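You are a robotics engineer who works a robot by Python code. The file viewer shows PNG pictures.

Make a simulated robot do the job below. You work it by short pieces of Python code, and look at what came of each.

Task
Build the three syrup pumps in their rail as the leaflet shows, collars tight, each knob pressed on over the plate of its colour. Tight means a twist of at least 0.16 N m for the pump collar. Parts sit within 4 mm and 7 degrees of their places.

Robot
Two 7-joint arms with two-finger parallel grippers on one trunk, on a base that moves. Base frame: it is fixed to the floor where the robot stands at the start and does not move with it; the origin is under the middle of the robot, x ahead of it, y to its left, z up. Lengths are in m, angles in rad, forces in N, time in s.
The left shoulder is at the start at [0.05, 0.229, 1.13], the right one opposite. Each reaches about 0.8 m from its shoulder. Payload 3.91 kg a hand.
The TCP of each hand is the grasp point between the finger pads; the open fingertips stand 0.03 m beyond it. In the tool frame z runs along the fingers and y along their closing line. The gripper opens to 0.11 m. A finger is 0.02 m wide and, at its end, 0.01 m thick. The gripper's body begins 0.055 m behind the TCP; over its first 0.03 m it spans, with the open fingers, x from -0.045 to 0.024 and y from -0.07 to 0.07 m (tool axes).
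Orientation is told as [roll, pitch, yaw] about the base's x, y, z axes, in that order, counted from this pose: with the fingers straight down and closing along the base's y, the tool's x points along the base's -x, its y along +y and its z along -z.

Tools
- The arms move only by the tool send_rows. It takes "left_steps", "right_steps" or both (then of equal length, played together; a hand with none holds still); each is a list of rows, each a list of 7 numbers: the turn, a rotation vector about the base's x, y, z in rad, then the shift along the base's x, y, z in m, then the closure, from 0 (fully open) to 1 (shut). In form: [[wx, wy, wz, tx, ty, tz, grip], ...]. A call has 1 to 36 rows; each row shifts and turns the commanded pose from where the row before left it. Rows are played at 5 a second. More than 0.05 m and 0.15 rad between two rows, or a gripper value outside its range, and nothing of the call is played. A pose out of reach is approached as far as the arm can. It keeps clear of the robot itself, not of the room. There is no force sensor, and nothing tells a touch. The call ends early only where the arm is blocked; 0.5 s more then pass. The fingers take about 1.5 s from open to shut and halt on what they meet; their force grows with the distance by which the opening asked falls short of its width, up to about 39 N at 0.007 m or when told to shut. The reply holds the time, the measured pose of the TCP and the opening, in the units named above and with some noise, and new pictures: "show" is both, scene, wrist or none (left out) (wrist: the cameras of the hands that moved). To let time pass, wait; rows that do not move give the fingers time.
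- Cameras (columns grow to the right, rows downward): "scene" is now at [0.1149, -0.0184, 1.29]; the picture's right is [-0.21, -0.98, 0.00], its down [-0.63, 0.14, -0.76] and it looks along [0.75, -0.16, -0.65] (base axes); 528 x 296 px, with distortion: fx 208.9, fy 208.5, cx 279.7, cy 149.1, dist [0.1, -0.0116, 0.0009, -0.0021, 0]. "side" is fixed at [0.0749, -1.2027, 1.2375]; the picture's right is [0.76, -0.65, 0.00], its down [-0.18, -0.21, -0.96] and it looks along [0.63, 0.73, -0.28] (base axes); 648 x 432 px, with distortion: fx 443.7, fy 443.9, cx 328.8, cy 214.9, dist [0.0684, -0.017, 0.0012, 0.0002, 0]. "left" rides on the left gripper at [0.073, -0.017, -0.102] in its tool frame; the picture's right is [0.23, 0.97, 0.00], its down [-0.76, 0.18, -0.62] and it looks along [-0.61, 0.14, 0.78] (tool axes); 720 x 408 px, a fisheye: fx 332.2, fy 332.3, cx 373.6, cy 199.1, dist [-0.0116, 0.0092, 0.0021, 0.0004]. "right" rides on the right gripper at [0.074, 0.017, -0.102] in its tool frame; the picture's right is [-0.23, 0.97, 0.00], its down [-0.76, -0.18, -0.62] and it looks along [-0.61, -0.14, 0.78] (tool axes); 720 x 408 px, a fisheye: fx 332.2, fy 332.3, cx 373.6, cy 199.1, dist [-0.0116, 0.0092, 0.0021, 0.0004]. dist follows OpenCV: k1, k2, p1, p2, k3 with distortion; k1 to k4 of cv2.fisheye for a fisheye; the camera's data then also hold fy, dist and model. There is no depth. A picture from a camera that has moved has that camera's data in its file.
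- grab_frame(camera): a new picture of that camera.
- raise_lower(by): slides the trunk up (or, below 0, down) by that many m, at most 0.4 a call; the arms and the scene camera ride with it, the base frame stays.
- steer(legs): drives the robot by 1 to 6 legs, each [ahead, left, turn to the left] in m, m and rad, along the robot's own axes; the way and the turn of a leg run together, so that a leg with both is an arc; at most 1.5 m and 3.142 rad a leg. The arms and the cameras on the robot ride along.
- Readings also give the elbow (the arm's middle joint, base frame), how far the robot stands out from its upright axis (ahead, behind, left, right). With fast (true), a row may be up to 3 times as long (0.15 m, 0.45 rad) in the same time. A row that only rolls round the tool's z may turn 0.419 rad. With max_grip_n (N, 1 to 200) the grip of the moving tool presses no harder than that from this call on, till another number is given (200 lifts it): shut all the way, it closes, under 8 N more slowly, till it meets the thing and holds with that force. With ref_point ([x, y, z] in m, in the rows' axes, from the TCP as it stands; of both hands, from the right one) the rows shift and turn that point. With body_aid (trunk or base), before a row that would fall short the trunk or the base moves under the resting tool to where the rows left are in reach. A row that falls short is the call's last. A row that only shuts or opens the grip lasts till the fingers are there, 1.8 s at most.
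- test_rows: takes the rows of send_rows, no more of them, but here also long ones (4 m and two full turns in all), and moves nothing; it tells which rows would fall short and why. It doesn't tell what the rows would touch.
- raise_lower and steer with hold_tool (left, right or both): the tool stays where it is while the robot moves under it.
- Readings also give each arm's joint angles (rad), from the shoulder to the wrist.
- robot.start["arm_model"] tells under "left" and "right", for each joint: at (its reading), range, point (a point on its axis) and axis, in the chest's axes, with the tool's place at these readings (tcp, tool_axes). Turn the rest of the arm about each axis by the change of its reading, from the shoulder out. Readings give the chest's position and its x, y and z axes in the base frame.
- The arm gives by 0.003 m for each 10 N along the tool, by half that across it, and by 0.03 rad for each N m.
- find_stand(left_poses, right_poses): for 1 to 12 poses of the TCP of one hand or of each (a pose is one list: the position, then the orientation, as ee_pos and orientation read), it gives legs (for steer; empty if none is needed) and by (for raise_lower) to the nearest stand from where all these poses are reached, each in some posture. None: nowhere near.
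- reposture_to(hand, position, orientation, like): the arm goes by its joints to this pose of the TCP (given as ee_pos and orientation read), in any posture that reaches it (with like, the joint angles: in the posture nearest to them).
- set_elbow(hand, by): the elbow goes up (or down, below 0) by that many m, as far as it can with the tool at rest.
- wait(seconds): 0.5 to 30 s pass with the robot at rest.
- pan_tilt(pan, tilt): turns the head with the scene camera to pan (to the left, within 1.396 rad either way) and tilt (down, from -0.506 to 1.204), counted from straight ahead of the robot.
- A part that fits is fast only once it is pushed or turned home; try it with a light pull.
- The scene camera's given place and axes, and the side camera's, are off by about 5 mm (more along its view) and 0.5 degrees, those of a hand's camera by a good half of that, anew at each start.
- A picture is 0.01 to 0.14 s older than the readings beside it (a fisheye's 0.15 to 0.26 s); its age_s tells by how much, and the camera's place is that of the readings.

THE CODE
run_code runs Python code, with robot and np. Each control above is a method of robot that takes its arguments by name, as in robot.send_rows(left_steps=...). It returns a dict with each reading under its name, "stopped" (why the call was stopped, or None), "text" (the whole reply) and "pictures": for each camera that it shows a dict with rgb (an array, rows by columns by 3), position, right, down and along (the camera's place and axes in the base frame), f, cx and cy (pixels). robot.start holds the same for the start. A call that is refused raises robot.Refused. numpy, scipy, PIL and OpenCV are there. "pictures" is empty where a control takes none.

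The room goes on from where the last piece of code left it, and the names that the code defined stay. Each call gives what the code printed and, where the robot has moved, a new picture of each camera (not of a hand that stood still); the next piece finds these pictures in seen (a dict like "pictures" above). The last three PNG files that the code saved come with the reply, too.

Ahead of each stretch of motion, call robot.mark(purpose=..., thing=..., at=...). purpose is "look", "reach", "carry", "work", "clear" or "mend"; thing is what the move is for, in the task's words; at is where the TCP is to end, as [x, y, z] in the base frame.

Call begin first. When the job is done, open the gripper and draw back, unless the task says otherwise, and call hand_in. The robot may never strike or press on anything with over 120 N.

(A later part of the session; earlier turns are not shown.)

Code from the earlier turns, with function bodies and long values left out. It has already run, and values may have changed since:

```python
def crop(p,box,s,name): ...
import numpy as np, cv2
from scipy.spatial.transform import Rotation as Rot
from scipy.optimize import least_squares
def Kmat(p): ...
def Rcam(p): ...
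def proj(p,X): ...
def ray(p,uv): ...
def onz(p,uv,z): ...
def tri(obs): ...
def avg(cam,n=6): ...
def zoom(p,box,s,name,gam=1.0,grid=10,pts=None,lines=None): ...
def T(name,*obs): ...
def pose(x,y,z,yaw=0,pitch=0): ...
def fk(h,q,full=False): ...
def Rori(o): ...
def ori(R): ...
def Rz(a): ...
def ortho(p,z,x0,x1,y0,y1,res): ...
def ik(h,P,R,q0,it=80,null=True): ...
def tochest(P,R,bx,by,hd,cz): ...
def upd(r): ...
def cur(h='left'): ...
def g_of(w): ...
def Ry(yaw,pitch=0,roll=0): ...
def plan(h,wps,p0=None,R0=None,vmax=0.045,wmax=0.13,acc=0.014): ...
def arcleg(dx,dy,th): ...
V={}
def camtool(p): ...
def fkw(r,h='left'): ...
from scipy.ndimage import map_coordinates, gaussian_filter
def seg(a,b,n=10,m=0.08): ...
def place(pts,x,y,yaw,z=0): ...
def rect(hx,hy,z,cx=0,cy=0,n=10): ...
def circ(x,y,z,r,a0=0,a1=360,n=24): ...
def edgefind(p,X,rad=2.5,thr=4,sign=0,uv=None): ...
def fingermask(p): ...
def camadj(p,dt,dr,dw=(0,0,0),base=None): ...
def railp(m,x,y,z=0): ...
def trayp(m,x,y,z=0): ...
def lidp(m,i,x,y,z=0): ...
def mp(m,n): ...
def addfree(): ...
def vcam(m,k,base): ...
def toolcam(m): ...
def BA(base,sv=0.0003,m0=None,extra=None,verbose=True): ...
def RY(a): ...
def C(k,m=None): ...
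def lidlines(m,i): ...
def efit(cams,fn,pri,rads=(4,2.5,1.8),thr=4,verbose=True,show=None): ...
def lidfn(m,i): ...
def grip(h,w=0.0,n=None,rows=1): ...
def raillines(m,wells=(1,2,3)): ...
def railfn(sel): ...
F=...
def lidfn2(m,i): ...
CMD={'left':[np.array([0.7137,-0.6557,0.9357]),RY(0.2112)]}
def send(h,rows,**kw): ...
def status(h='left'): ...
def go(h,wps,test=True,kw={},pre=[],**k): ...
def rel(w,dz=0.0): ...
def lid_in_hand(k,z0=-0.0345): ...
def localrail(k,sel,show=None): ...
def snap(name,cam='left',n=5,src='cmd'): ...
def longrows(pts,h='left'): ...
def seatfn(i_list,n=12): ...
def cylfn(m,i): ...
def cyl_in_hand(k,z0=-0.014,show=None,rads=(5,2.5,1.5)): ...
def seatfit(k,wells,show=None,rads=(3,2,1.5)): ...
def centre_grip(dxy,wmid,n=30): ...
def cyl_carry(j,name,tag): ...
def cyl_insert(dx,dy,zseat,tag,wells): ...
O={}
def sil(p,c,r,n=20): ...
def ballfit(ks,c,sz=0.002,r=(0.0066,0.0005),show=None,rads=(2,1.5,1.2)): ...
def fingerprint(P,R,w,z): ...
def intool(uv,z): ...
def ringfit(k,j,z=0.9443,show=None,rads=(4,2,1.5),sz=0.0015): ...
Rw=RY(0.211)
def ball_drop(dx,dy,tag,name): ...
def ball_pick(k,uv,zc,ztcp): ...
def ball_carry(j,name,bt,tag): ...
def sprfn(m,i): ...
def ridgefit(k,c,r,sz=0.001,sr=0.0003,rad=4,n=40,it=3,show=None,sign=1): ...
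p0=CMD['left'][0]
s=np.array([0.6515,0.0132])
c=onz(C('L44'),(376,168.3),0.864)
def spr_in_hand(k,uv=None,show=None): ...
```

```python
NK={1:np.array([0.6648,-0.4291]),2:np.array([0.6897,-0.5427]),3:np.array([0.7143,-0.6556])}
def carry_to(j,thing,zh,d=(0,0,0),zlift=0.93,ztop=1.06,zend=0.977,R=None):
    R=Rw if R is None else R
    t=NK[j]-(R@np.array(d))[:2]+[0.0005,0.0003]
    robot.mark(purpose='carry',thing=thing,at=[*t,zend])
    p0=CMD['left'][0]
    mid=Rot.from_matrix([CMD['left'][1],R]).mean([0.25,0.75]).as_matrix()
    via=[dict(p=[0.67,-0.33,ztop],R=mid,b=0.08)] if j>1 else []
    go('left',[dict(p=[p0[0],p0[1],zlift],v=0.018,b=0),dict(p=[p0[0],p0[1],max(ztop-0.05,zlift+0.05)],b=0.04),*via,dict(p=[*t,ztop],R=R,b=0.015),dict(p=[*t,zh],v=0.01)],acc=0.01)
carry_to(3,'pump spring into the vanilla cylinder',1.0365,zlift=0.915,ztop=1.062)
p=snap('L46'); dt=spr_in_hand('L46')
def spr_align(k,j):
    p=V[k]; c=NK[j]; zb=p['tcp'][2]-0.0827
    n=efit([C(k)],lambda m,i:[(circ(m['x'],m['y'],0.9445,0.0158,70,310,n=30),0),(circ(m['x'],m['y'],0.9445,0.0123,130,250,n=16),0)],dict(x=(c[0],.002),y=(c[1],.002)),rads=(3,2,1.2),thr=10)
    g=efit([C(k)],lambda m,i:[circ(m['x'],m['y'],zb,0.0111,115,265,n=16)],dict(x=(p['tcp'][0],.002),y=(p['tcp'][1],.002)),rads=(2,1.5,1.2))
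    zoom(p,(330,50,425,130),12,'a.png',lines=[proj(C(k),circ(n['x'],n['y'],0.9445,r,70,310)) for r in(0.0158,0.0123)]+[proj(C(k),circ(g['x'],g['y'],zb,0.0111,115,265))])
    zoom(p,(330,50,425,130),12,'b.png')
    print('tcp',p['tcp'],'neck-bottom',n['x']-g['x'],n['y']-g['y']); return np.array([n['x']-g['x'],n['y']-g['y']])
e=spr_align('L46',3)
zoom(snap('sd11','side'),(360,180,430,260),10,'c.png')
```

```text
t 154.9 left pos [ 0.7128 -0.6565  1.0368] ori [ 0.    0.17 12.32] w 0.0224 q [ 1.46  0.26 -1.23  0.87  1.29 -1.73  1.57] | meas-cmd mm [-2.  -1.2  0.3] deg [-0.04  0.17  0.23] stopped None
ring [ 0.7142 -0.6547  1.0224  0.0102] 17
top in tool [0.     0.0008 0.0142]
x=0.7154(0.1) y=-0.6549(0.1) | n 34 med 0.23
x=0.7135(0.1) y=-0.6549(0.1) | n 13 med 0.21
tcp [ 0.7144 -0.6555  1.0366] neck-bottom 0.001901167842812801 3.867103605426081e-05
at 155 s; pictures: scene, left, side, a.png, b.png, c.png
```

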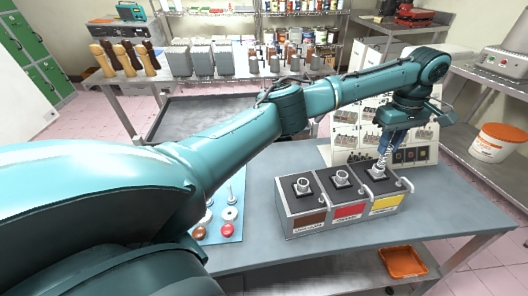

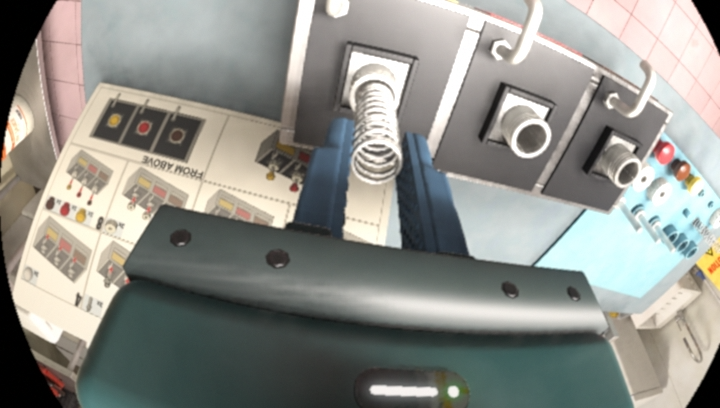

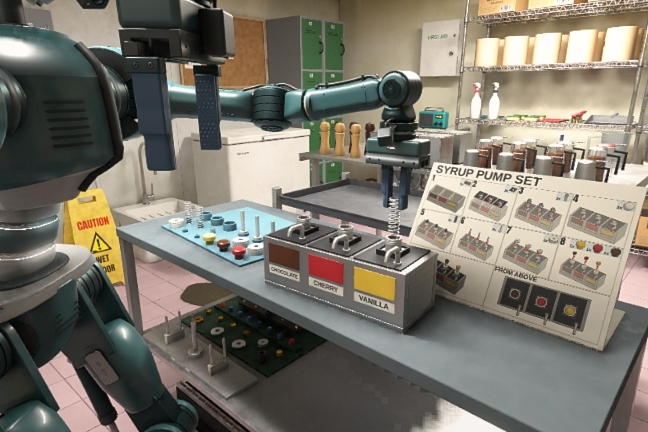

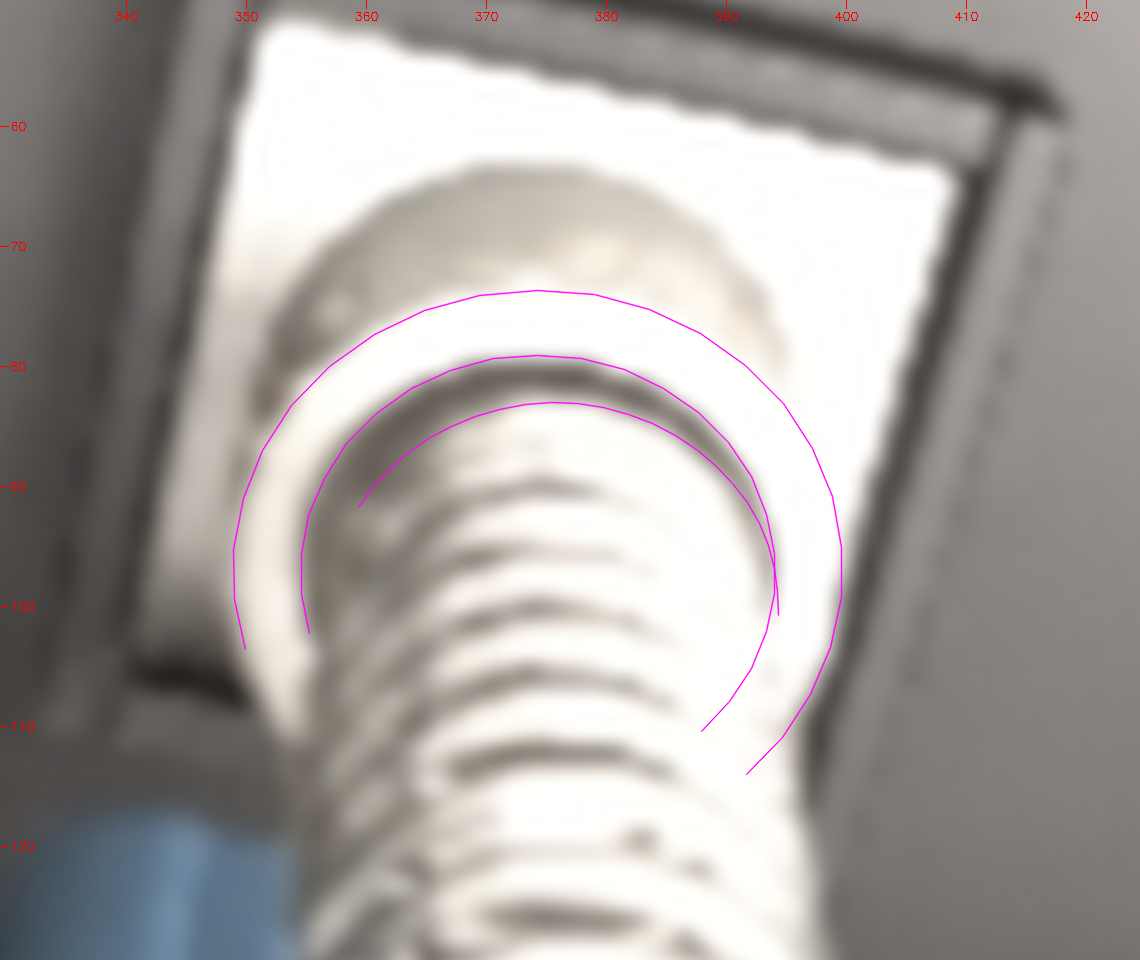

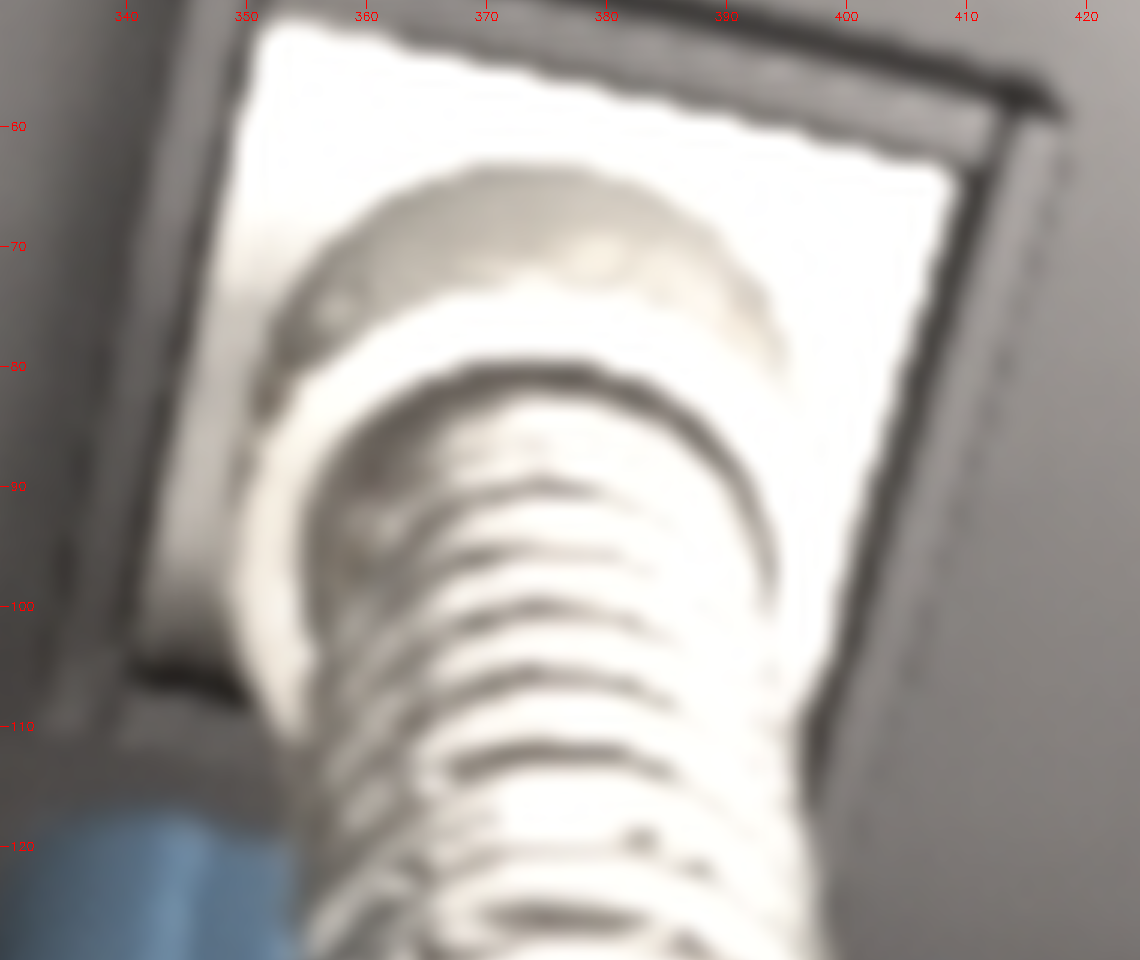

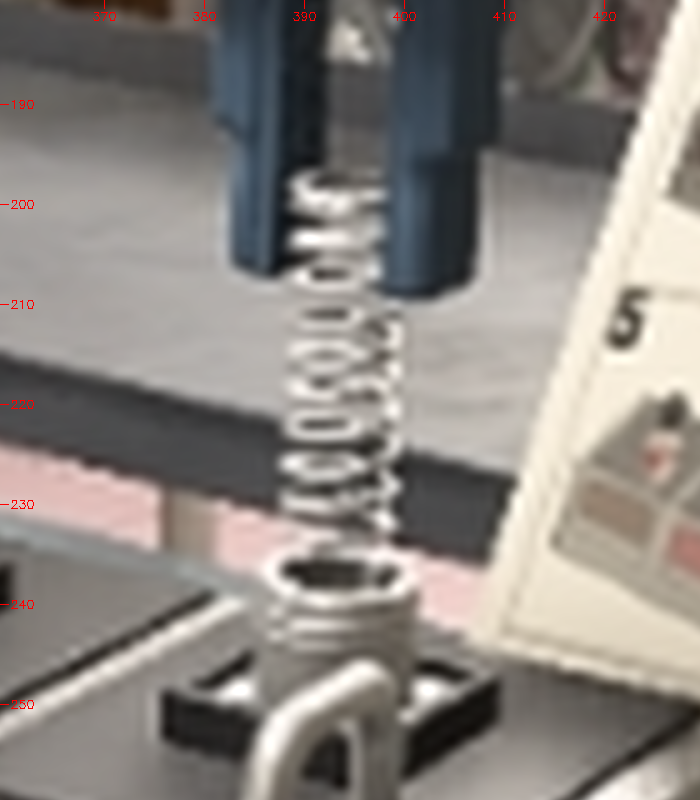

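```python
def spr_insert(dx,dy,tag):
    p0=CMD['left'][0]+[dx,dy,0]
    go('left',[dict(p=[p0[0],p0[1],p0[2]-0.004],v=0.003,b=0.001),dict(p=[p0[0],p0[1],1.018],v=0.005,b=0),dict(p=[p0[0],p0[1],0.9775],v=0.011)],test=False)
    p=snap(tag); dt=spr_in_hand(tag,show='a.png'); return dt
dt=spr_insert(0.0014,-0.0002,'L47')
```

```text
t 157.2 left pos [ 0.7144 -0.6566  0.9772] ori [ 0.    0.17 12.32] w 0.0224 q [ 1.36  0.25 -1.24  0.84  1.24 -1.64  1.55] | meas-cmd mm [-1.8 -1.1 -0.3] deg [-0.04  0.17  0.23] stopped None
ring [ 0.7155 -0.655   0.9632  0.0101] 18
top in tool [0.0001 0.0007 0.0142]
at 157 s; pictures: scene, left, side, a.png
```

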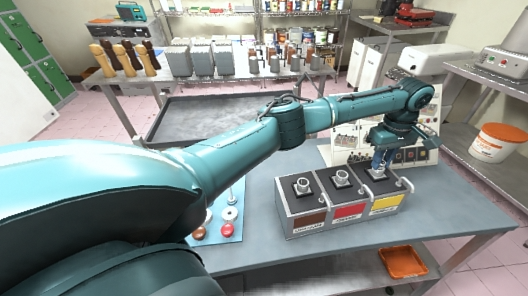

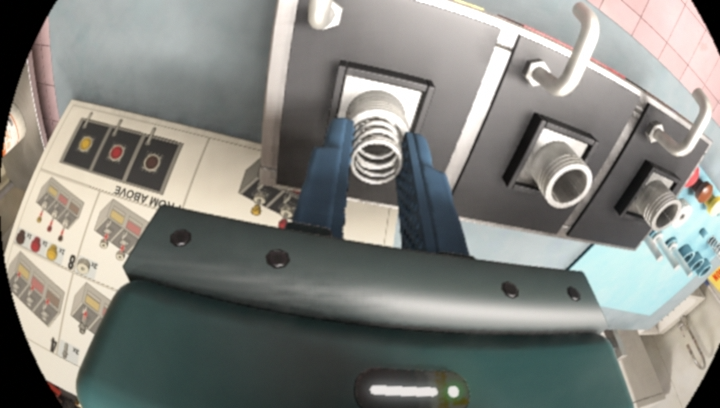

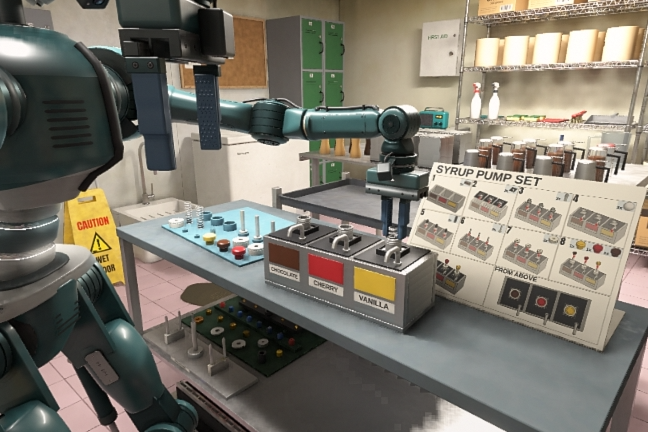

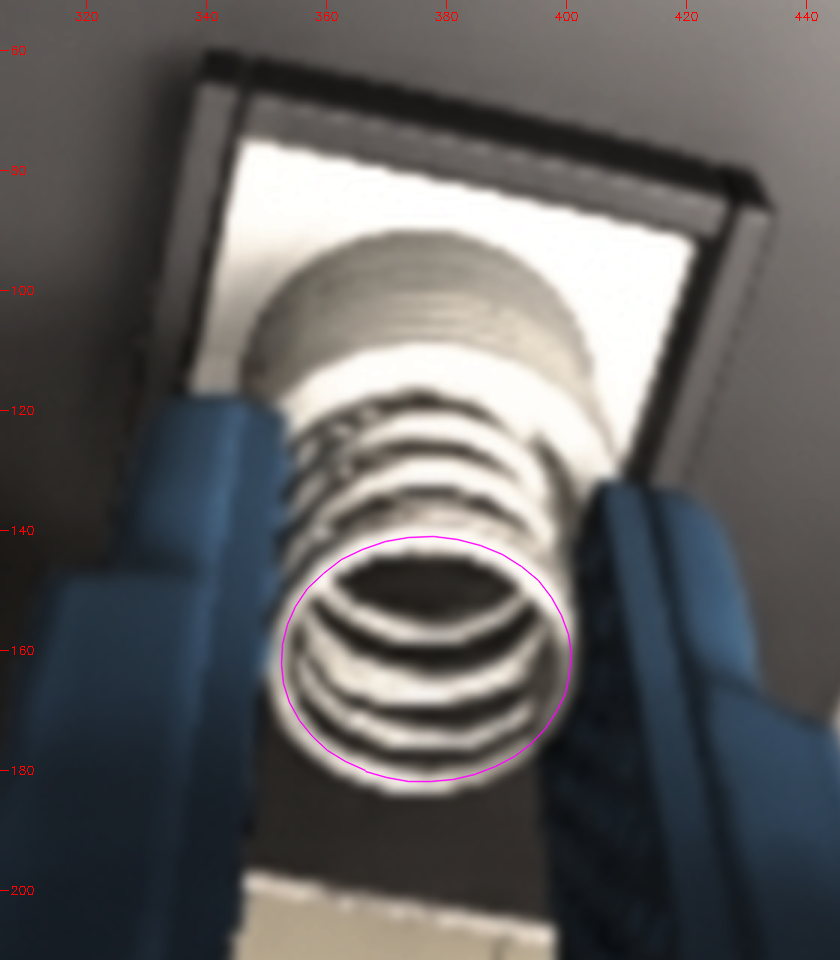

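```python
CMD['left'][0]=CMD['left'][0]+[-0.0012,-0.0006,0]
def spr_release(name,tag):
    p0=CMD['left'][0]
    robot.mark(purpose='clear',thing='pump spring in the %s cylinder'%name,at=[p0[0],p0[1],1.01])
    send('left',[[0,0,0,0,0,0,g_of(0.042)]])
    p=snap(tag); zoom(p,(290,70,460,200),6,'b.png',grid=20,gam=0.7)
def spr_reach(s,name,tag):
    p0=CMD['left'][0]
    robot.mark(purpose='reach',thing='pump spring (%s one on the tray)'%name,at=[*s,0.878])
    go('left',[dict(p=[p0[0],p0[1],1.015],b=0.02),dict(p=[0.67,-0.25,1.01],R=Ry(8),b=0.1),dict(p=[s[0],s[1],0.96],R=Ry(3),w=0.042,b=0.04),dict(p=[*s,0.912],b=0),dict(p=[*s,0.878],v=0.012)])
    p=snap(tag); return spr_in_hand(tag,show='a.png')
spr_release('vanilla','L48')
r_=ringfit('L48',3,sz=0.0005)
dt=spr_reach(np.array([0.6488,0.0890]),'middle','L49')
```

```text
t 157.7 left pos [ 0.7143 -0.6561  0.9791] ori [ 0.    0.17 12.32] w 0.0426 q [ 1.36  0.25 -1.24  0.85  1.24 -1.64  1.55] | meas-cmd mm [-0.7  0.   1.6] deg [-0.04  0.17  0.23] stopped None
x=0.7147(0.1) y=-0.6556(0.1) z=0.9448(0.3) | n 77 med 0.27
t 162.9 left pos [0.6481 0.0881 0.8787] ori [0.   0.06 3.21] w 0.0426 q [ 1.25  2.27 -2.03  1.73  1.7  -0.85  0.2 ] | meas-cmd mm [-0.7 -0.9  0.7] deg [-0.    0.06  0.21] stopped None
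ring [0.6479 0.089  0.8637 0.0099] 39
top in tool [0.0007 0.0002 0.0144]
at 163 s; pictures: scene, left, side, b.png, a.png
```

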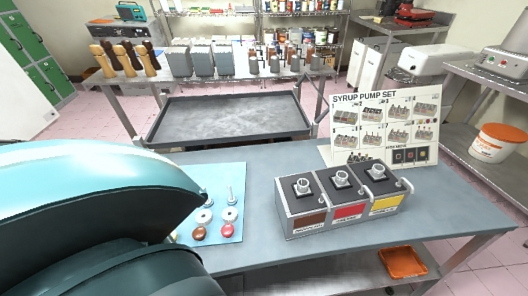

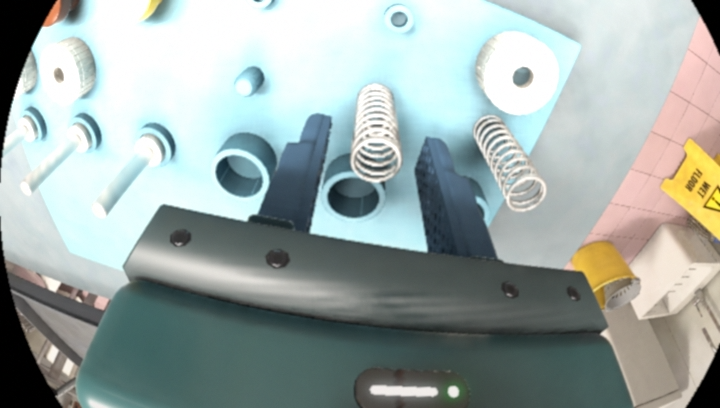

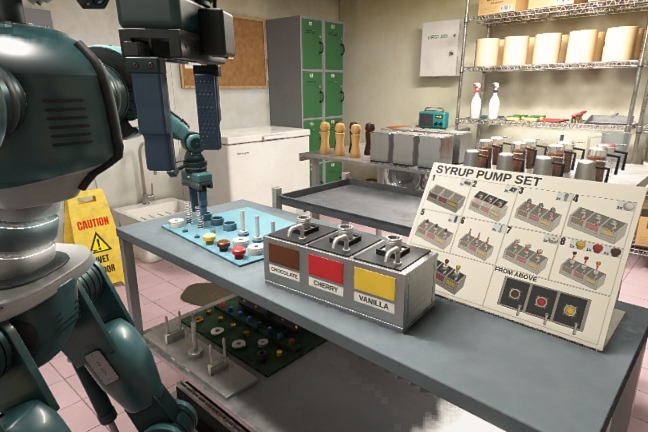

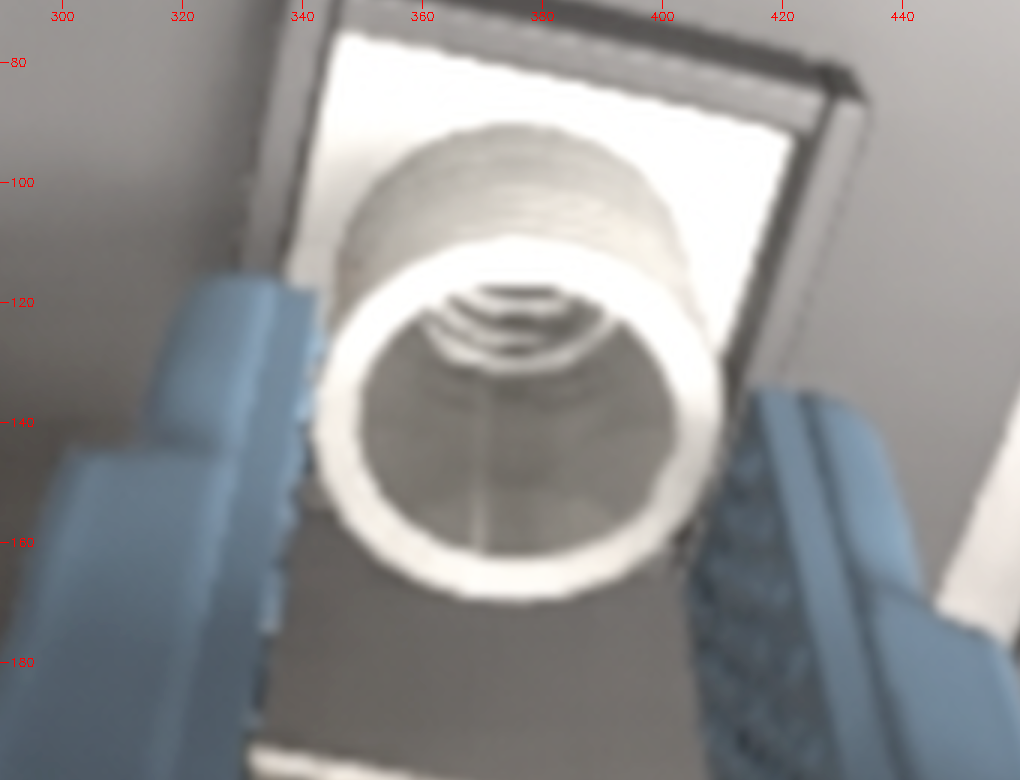

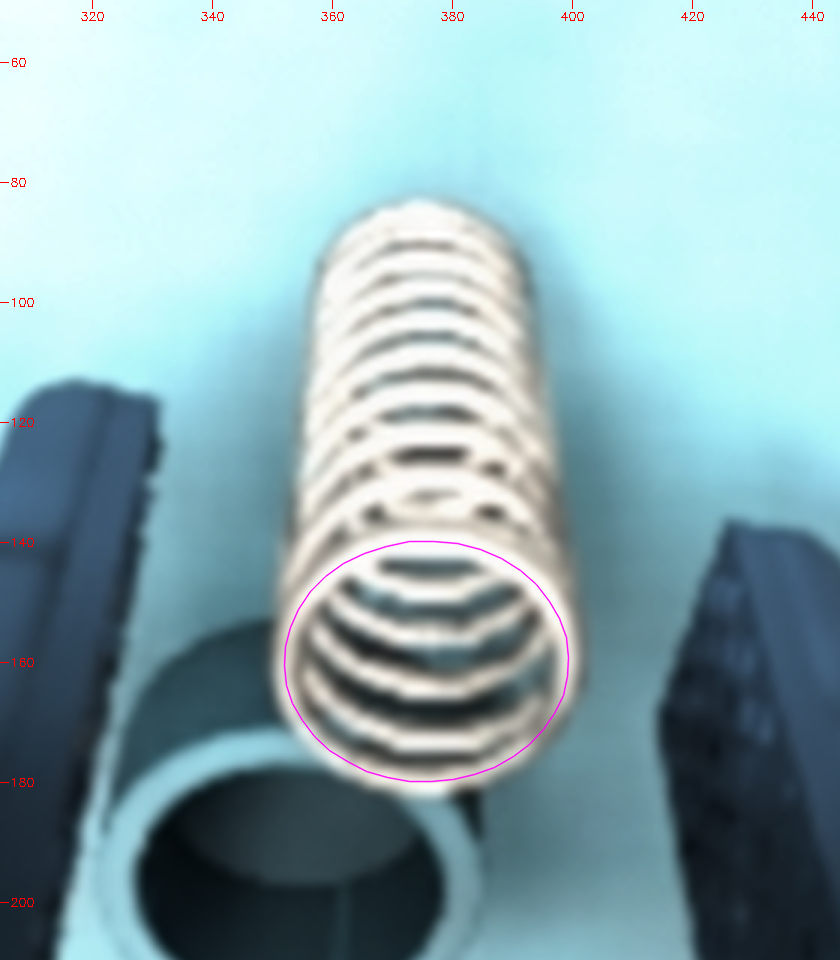

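```python
def spr_depth(k,j):
    r_=ringfit(k,j,sz=0.0003); p=C(k); g=gaussian_filter(p['rgb'].astype(float).mean(2),0.6); best=[]
    for z in np.arange(0.895,0.94,0.00025):
        uv=proj(p,circ(r_[0],r_[1],z,0.0101,-15,65,12)); best.append((z,map_coordinates(g,[uv[:,1],uv[:,0]],order=1).mean()))
    b=np.array(best); pk=[i for i in range(1,len(b)-1) if b[i,1]>b[i-1,1] and b[i,1]>b[i+1,1] and b[i,1]>b[-20:,1].mean()+25]
    print('spring coils at',np.round(b[pk,0],4)); return r_
spr_depth('L48',3)
s1=ridgefit('L49',onz(C('L49'),(527,193.5),0.8637),0.01,sz=0.0003,sr=0.0001,rad=2.5)
centre_grip((V['L49']['Rt']@dt)[:2]*[1,1],0.036,n=12)
p=snap('L50'); dt=spr_in_hand('L50'); assert 0.02<p['w']<0.024
carry_to(2,'pump spring into the cherry cylinder',1.0365,d=[dt[0],0.0004,0],zlift=0.915,ztop=1.062)
p=snap('L51'); dt=spr_in_hand('L51'); e=spr_align('L51',2)
```

```text
x=0.7148(0.1) y=-0.6556(0.1) z=0.9446(0.2) | n 77 med 0.27
spring coils at [0.9    0.908  0.9135]
ring [0.6444 0.1641 0.8636 0.0099] 40
t 164.7 left pos [0.6467 0.0881 0.8796] ori [0.   0.06 3.21] w 0.0221 q [ 1.25  2.27 -2.03  1.74  1.7  -0.85  0.21] | meas-cmd mm [-1.4 -1.1  1.6] deg [-0.    0.06  0.21] stopped None
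ring [0.6488 0.0893 0.8641 0.0101] 19
top in tool [-0.001   0.0003  0.0142]
t 170.0 left pos [ 0.6881 -0.5426  1.0384] ori [-0.06  0.06 12.38] w 0.0220 q [ 1.42  0.69 -1.28  1.54  1.44 -1.75  1.82] | meas-cmd mm [-1.2  0.4  1.9] deg [-0.07  0.04  0.29] stopped None
ring [ 0.6896 -0.5419  1.0227  0.0102] 18
top in tool [-0.0008  0.001   0.0142]
x=0.6894(0.1) y=-0.5432(0.1) | n 36 med 0.32
x=0.6896(0.1) y=-0.5425(0.1) | n 14 med 0.18
tcp [ 0.689  -0.5429  1.0369] neck-bottom -0.00015887011370974147 -0.0006999791611643769
at 170 s; pictures: scene, left, side, a.png, b.png
```

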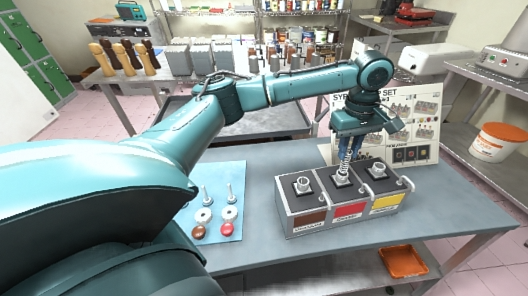

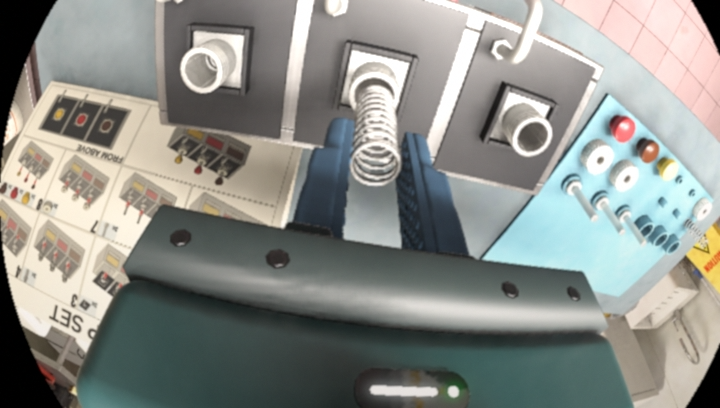

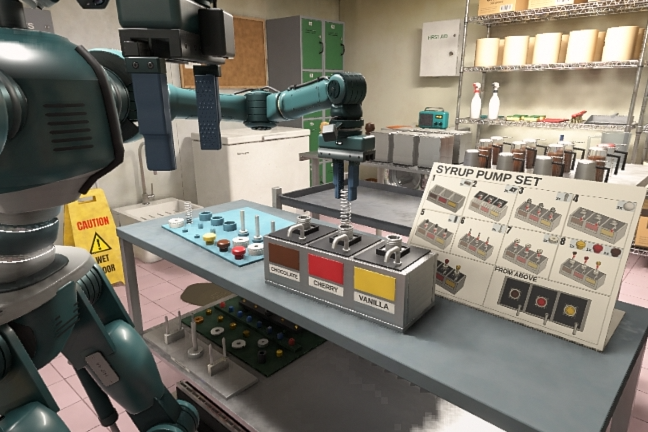

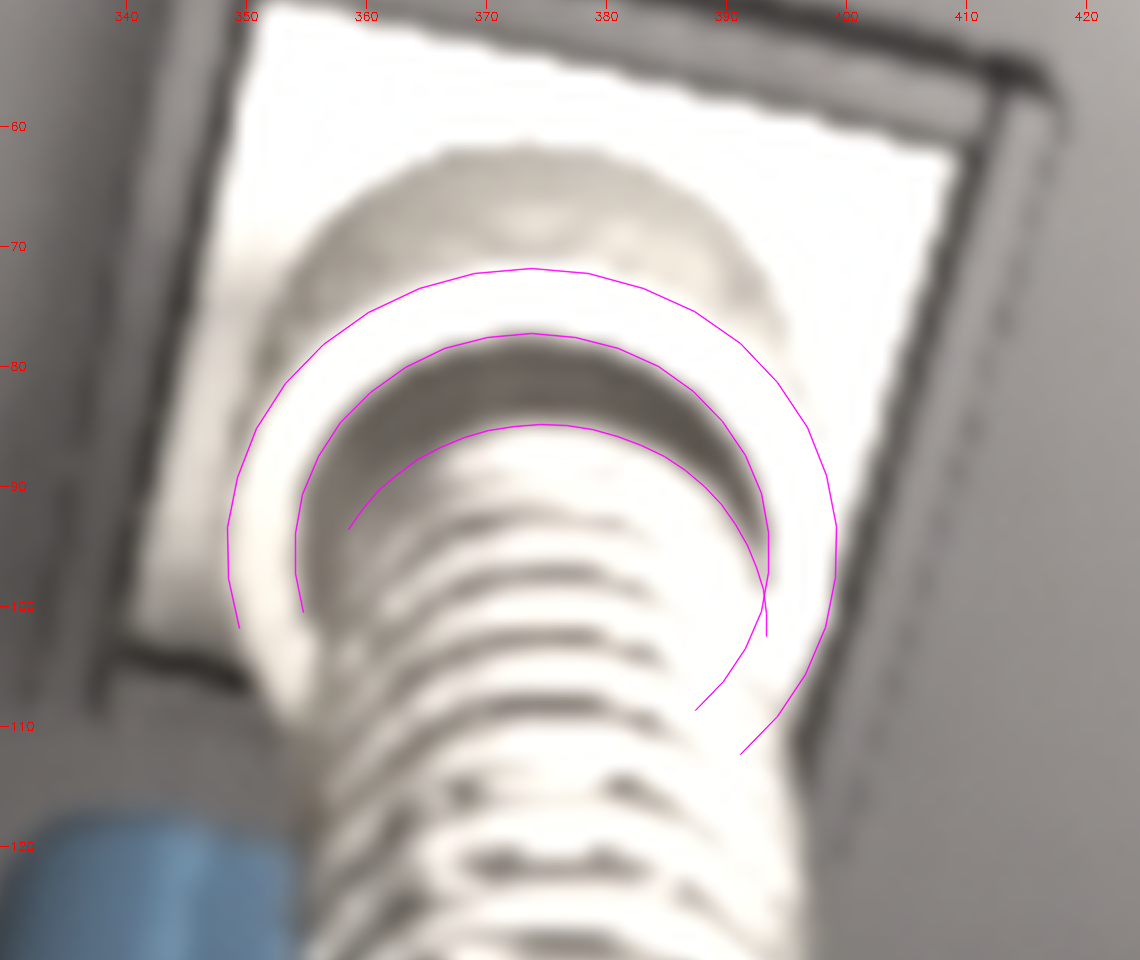

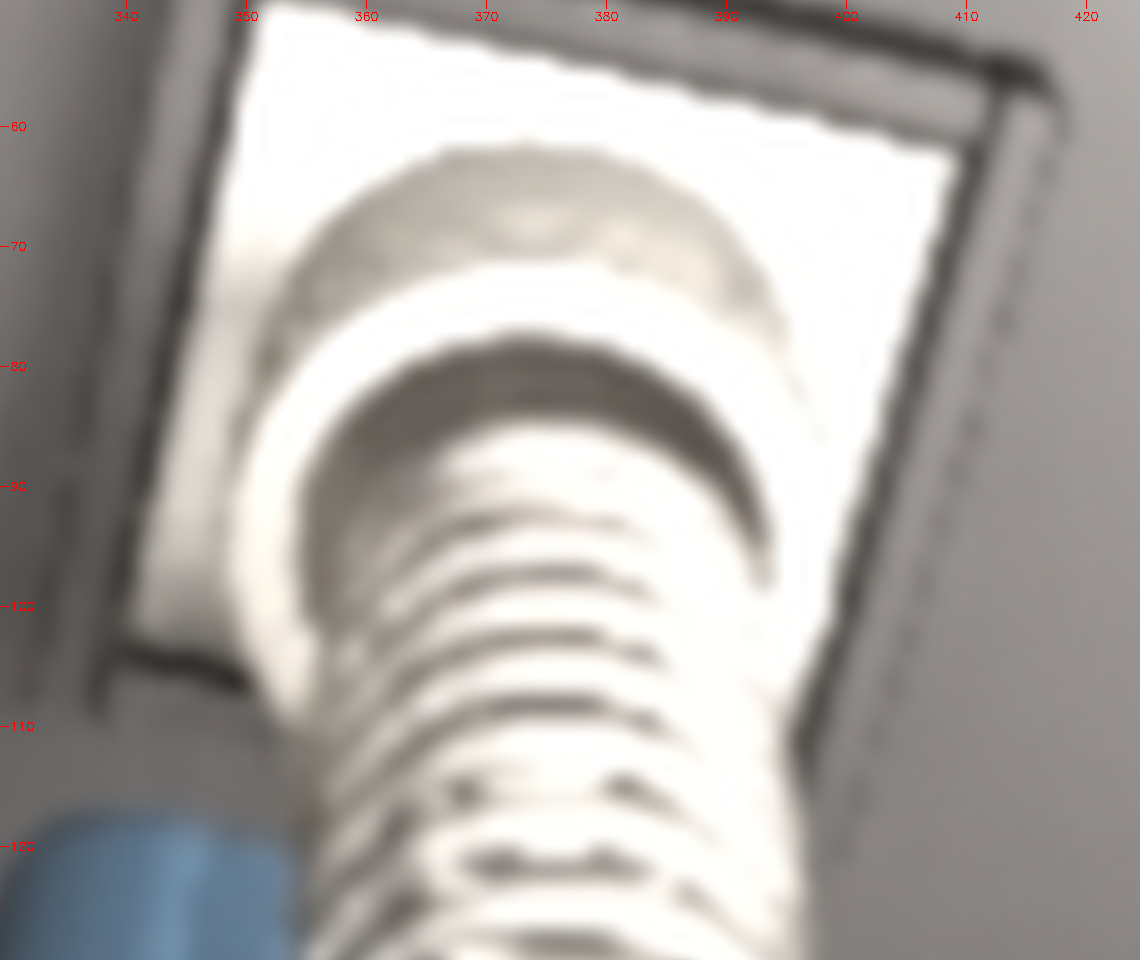

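```python
d0=dt.copy(); dt=spr_insert(-0.0003,-0.0005,'L52'); assert np.linalg.norm(dt-d0)<0.0012
spr_release('cherry','L53'); spr_depth('L53',2); import shutil; shutil.copy('b.png','c.png')
dt=spr_reach(s1[:2],'left','L54'); assert np.hypot(*dt[:2])<0.0025
centre_grip((V['L54']['Rt']@dt)[:2]*[0.6,1],0.036,n=12)
p=snap('L55'); dt=spr_in_hand('L55'); assert 0.02<p['w']<0.024
carry_to(1,'pump spring into the chocolate cylinder',1.0365,d=[dt[0],0.0006,0],zlift=0.915,ztop=1.058)
p=snap('L56'); dt=spr_in_hand('L56'); e=spr_align('L56',1)
shutil.copy('c.png','d.png')
```

```text
t 172.2 left pos [ 0.6891 -0.543   0.9781] ori [-0.06  0.06 12.38] w 0.0220 q [ 1.31  0.69 -1.31  1.53  1.36 -1.65  1.8 ] | meas-cmd mm [0.1 0.5 0.6] deg [-0.07  0.04  0.29] stopped None
ring [ 0.6896 -0.5423  0.9635  0.0102] 16
top in tool [-0.0008  0.001   0.0142]
t 173.0 left pos [ 0.689  -0.5429  0.9781] ori [-0.06  0.06 12.38] w 0.0420 q [ 1.31  0.69 -1.31  1.53  1.36 -1.65  1.8 ] | meas-cmd mm [0.  0.6 0.6] deg [-0.07  0.04  0.29] stopped None
x=0.6895(0.1) y=-0.5436(0.1) z=0.9447(0.2) | n 77 med 0.24
spring coils at [0.9007 0.9095 0.9157]
t 178.2 left pos [0.6446 0.1638 0.879 ] ori [0.11 0.06 3.21] w 0.0420 q [ 1.48  2.36 -2.05  1.49  1.69 -1.04 -0.07] | meas-cmd mm [ 0.2 -0.3  1. ] deg [0.11 0.06 0.21] stopped None
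ring [0.6437 0.1635 0.8638 0.0098] 38
top in tool [ 0.0008 -0.0006  0.0144]
t 180.1 left pos [0.6448 0.1635 0.8788] ori [0.11 0.06 3.15] w 0.0223 q [ 1.48  2.36 -2.05  1.49  1.69 -1.04 -0.07] | meas-cmd mm [ 0.8 -0.   0.8] deg [0.11 0.06 0.15] stopped None
ring [0.6444 0.1638 0.864  0.0101] 18
top in tool [-0.0003  0.0002  0.0142]
t 185.0 left pos [ 0.666  -0.4289  1.0372] ori [-0.23 -0.06 12.03] w 0.0222 q [ 1.18  1.02 -1.04  1.96  1.45 -1.83  1.87] | meas-cmd mm [0.9 0.5 0.7] deg [-0.21 -0.1  -0.06] stopped None
ring [ 0.6655 -0.4286  1.0225  0.0102] 17
top in tool [-0.0003  0.0008  0.0142]
x=0.6660(0.1) y=-0.4283(0.1) | n 20 med 0.43
x=0.6656(0.1) y=-0.4288(0.1) | n 14 med 0.04
tcp [ 0.6653 -0.4293  1.0366] neck-bottom 0.00035831347381154455 0.0005149512717123605
at 185 s; pictures: scene, left, side, a.png, b.png, d.png
```

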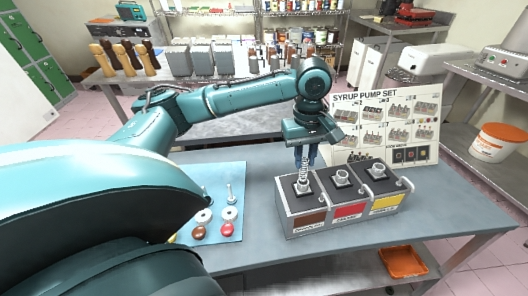

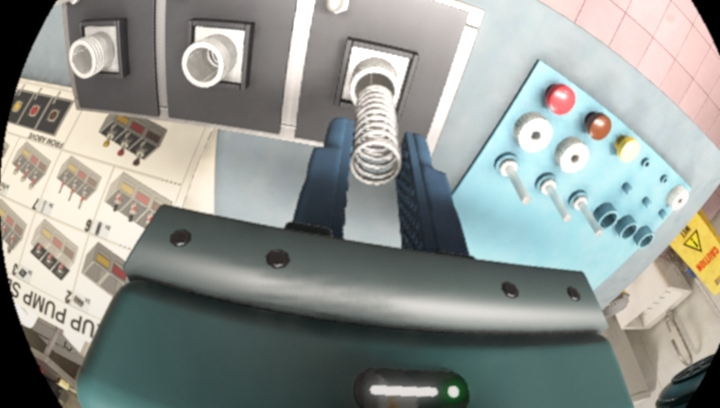

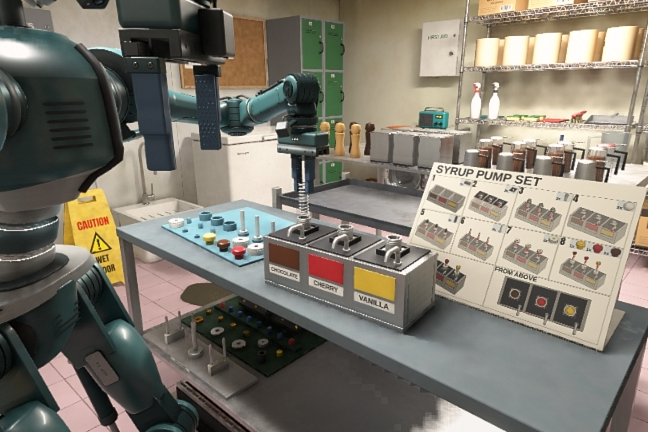

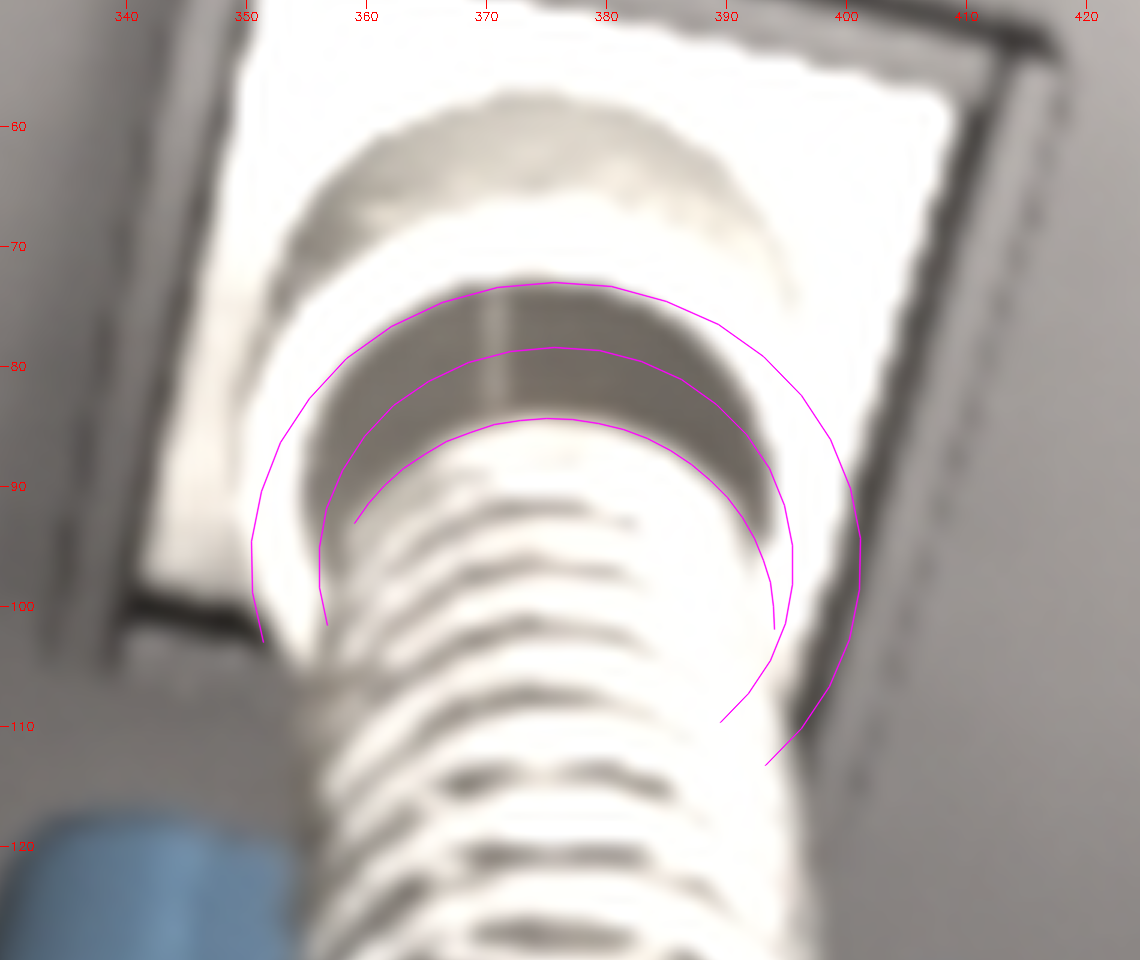

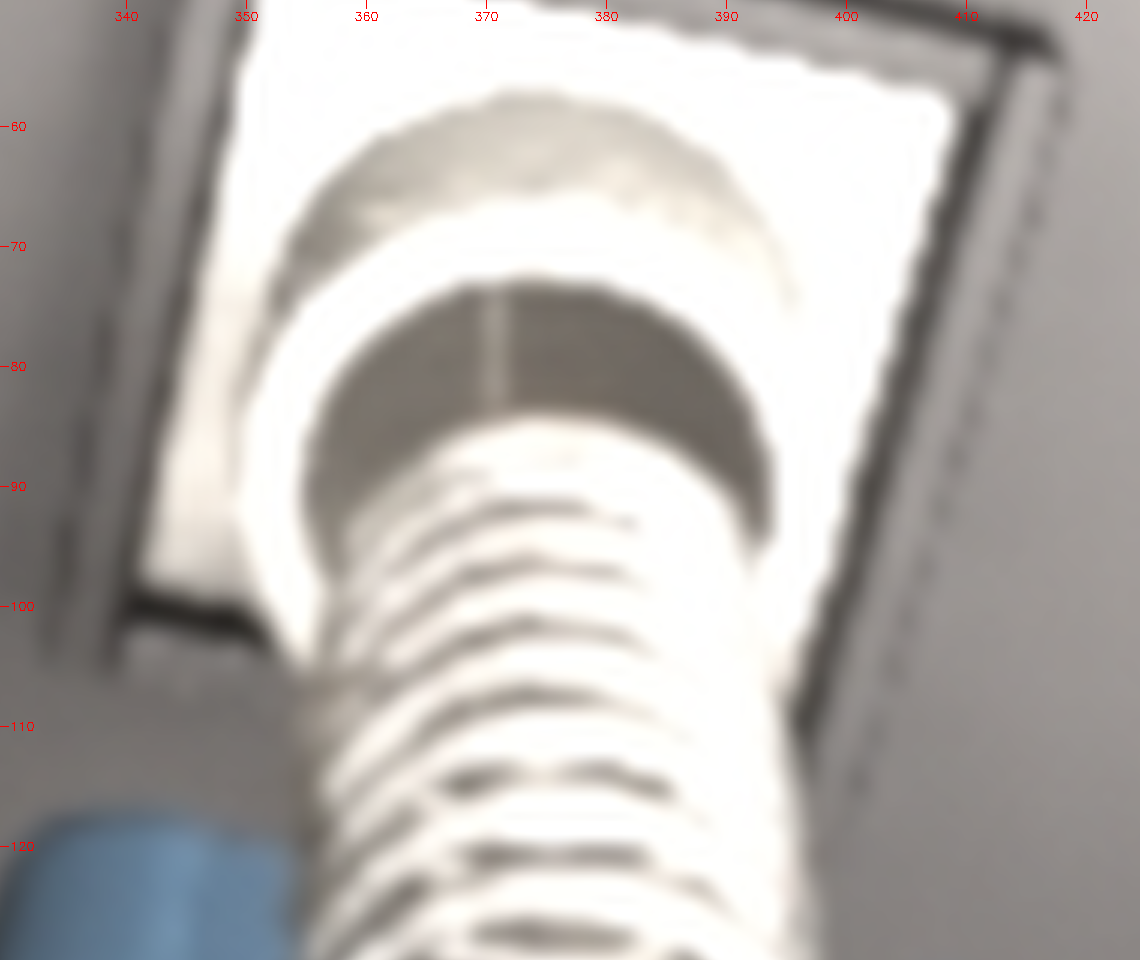

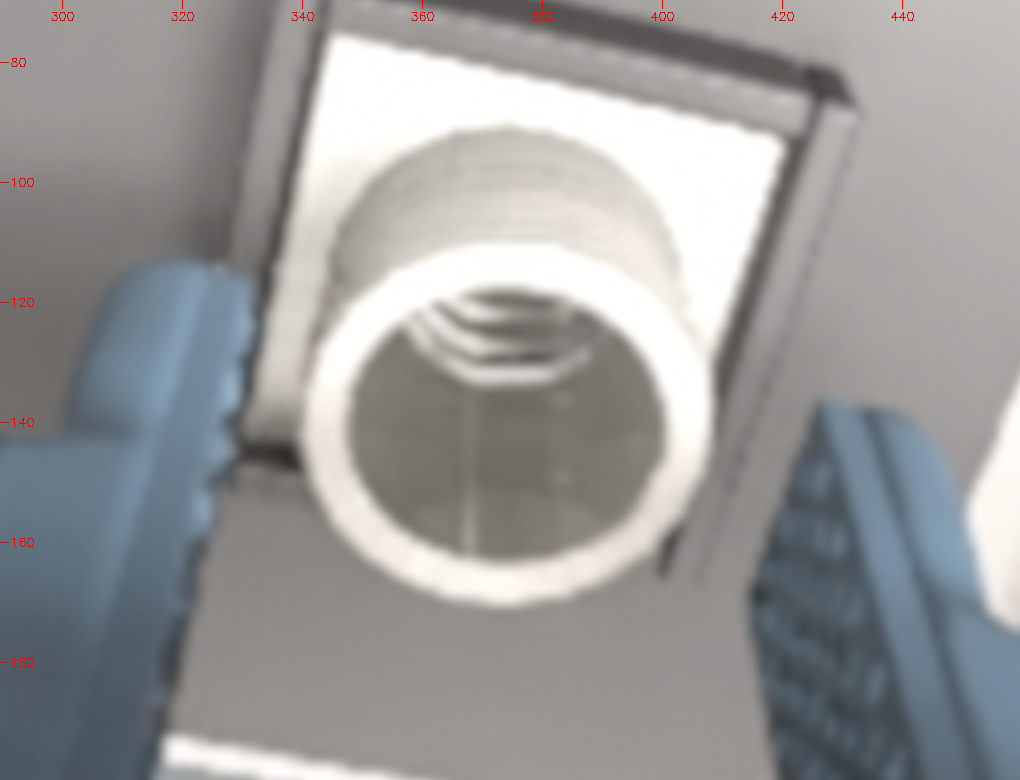

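```python
def neckfit(k,j,a0=70,a1=310,b0=120,b1=250,z=0.9445,c=None):
    c=NK[j] if c is None else c
    # circ runs anticlockwise from above; the sign picks dark->bright the right way
    def fn(m,i): return [(circ(m['x'],m['y'],z,0.0158,a0,a1,n=30),SGN),(circ(m['x'],m['y'],z,0.0123,b0,b1,n=20),-SGN)]
    n=efit([C(k)],fn,dict(x=(c[0],.003),y=(c[1],.003)),rads=(6,3,2,1.2),thr=10); return np.array([n['x'],n['y']])
uv=proj(C('L56'),circ(*NK[1],0.9445,0.0158,170,190,3)); t_=uv[2]-uv[0]; nr=np.array([-t_[1],t_[0]]); SGN=1 if nr@(proj(C('L56'),[[*NK[1],0.9445]])[0]-uv[1])>0 else -1; print(SGN)
def spr_align(k,j):
    p=V[k]; zb=p['tcp'][2]-0.0827; n=neckfit(k,j)
    g=efit([C(k)],lambda m,i:[circ(m['x'],m['y'],zb,0.0111,115,265,n=16)],dict(x=(p['tcp'][0],.002),y=(p['tcp'][1],.002)),rads=(2,1.5,1.2))
    zoom(p,(330,50,425,130),12,'a.png',lines=[proj(C(k),circ(*n,0.9445,r,70,310)) for r in(0.0158,0.0123)]+[proj(C(k),circ(g['x'],g['y'],zb,0.0111,115,265))])
    e=n-[g['x'],g['y']]; print('tcp',p['tcp'],'neck-bottom',e); return e
e=spr_align('L56',1)
f=seatfit('L56',[1,2]); print(railp(f,0,F['wp']))
f=seatfit('L51',[1,2,3]); f=seatfit('L46',[2,3])
```

```text
-1
x=0.6631(0.1) y=-0.4308(0.1) | n 35 med 0.18
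x=0.6656(0.1) y=-0.4288(0.1) | n 14 med 0.04
tcp [ 0.6653 -0.4293  1.0366] neck-bottom [-0.0025 -0.0019]
rx=0.6883(0.1) ry=-0.5438(0.1) ra=0.2096(1.2) rz=0.9036(0.2) | n 63 med 0.12
[ 0.6642 -0.4306  0.9036]
rx=0.6895(0.1) ry=-0.5429(0.1) ra=0.2221(0.6) rz=0.9066(0.1) | n 104 med 0.22
rx=0.6902(0.1) ry=-0.5421(0.1) ra=0.2011(1.3) rz=0.9055(0.2) | n 66 med 0.40
at 185 s; pictures: a.png
```

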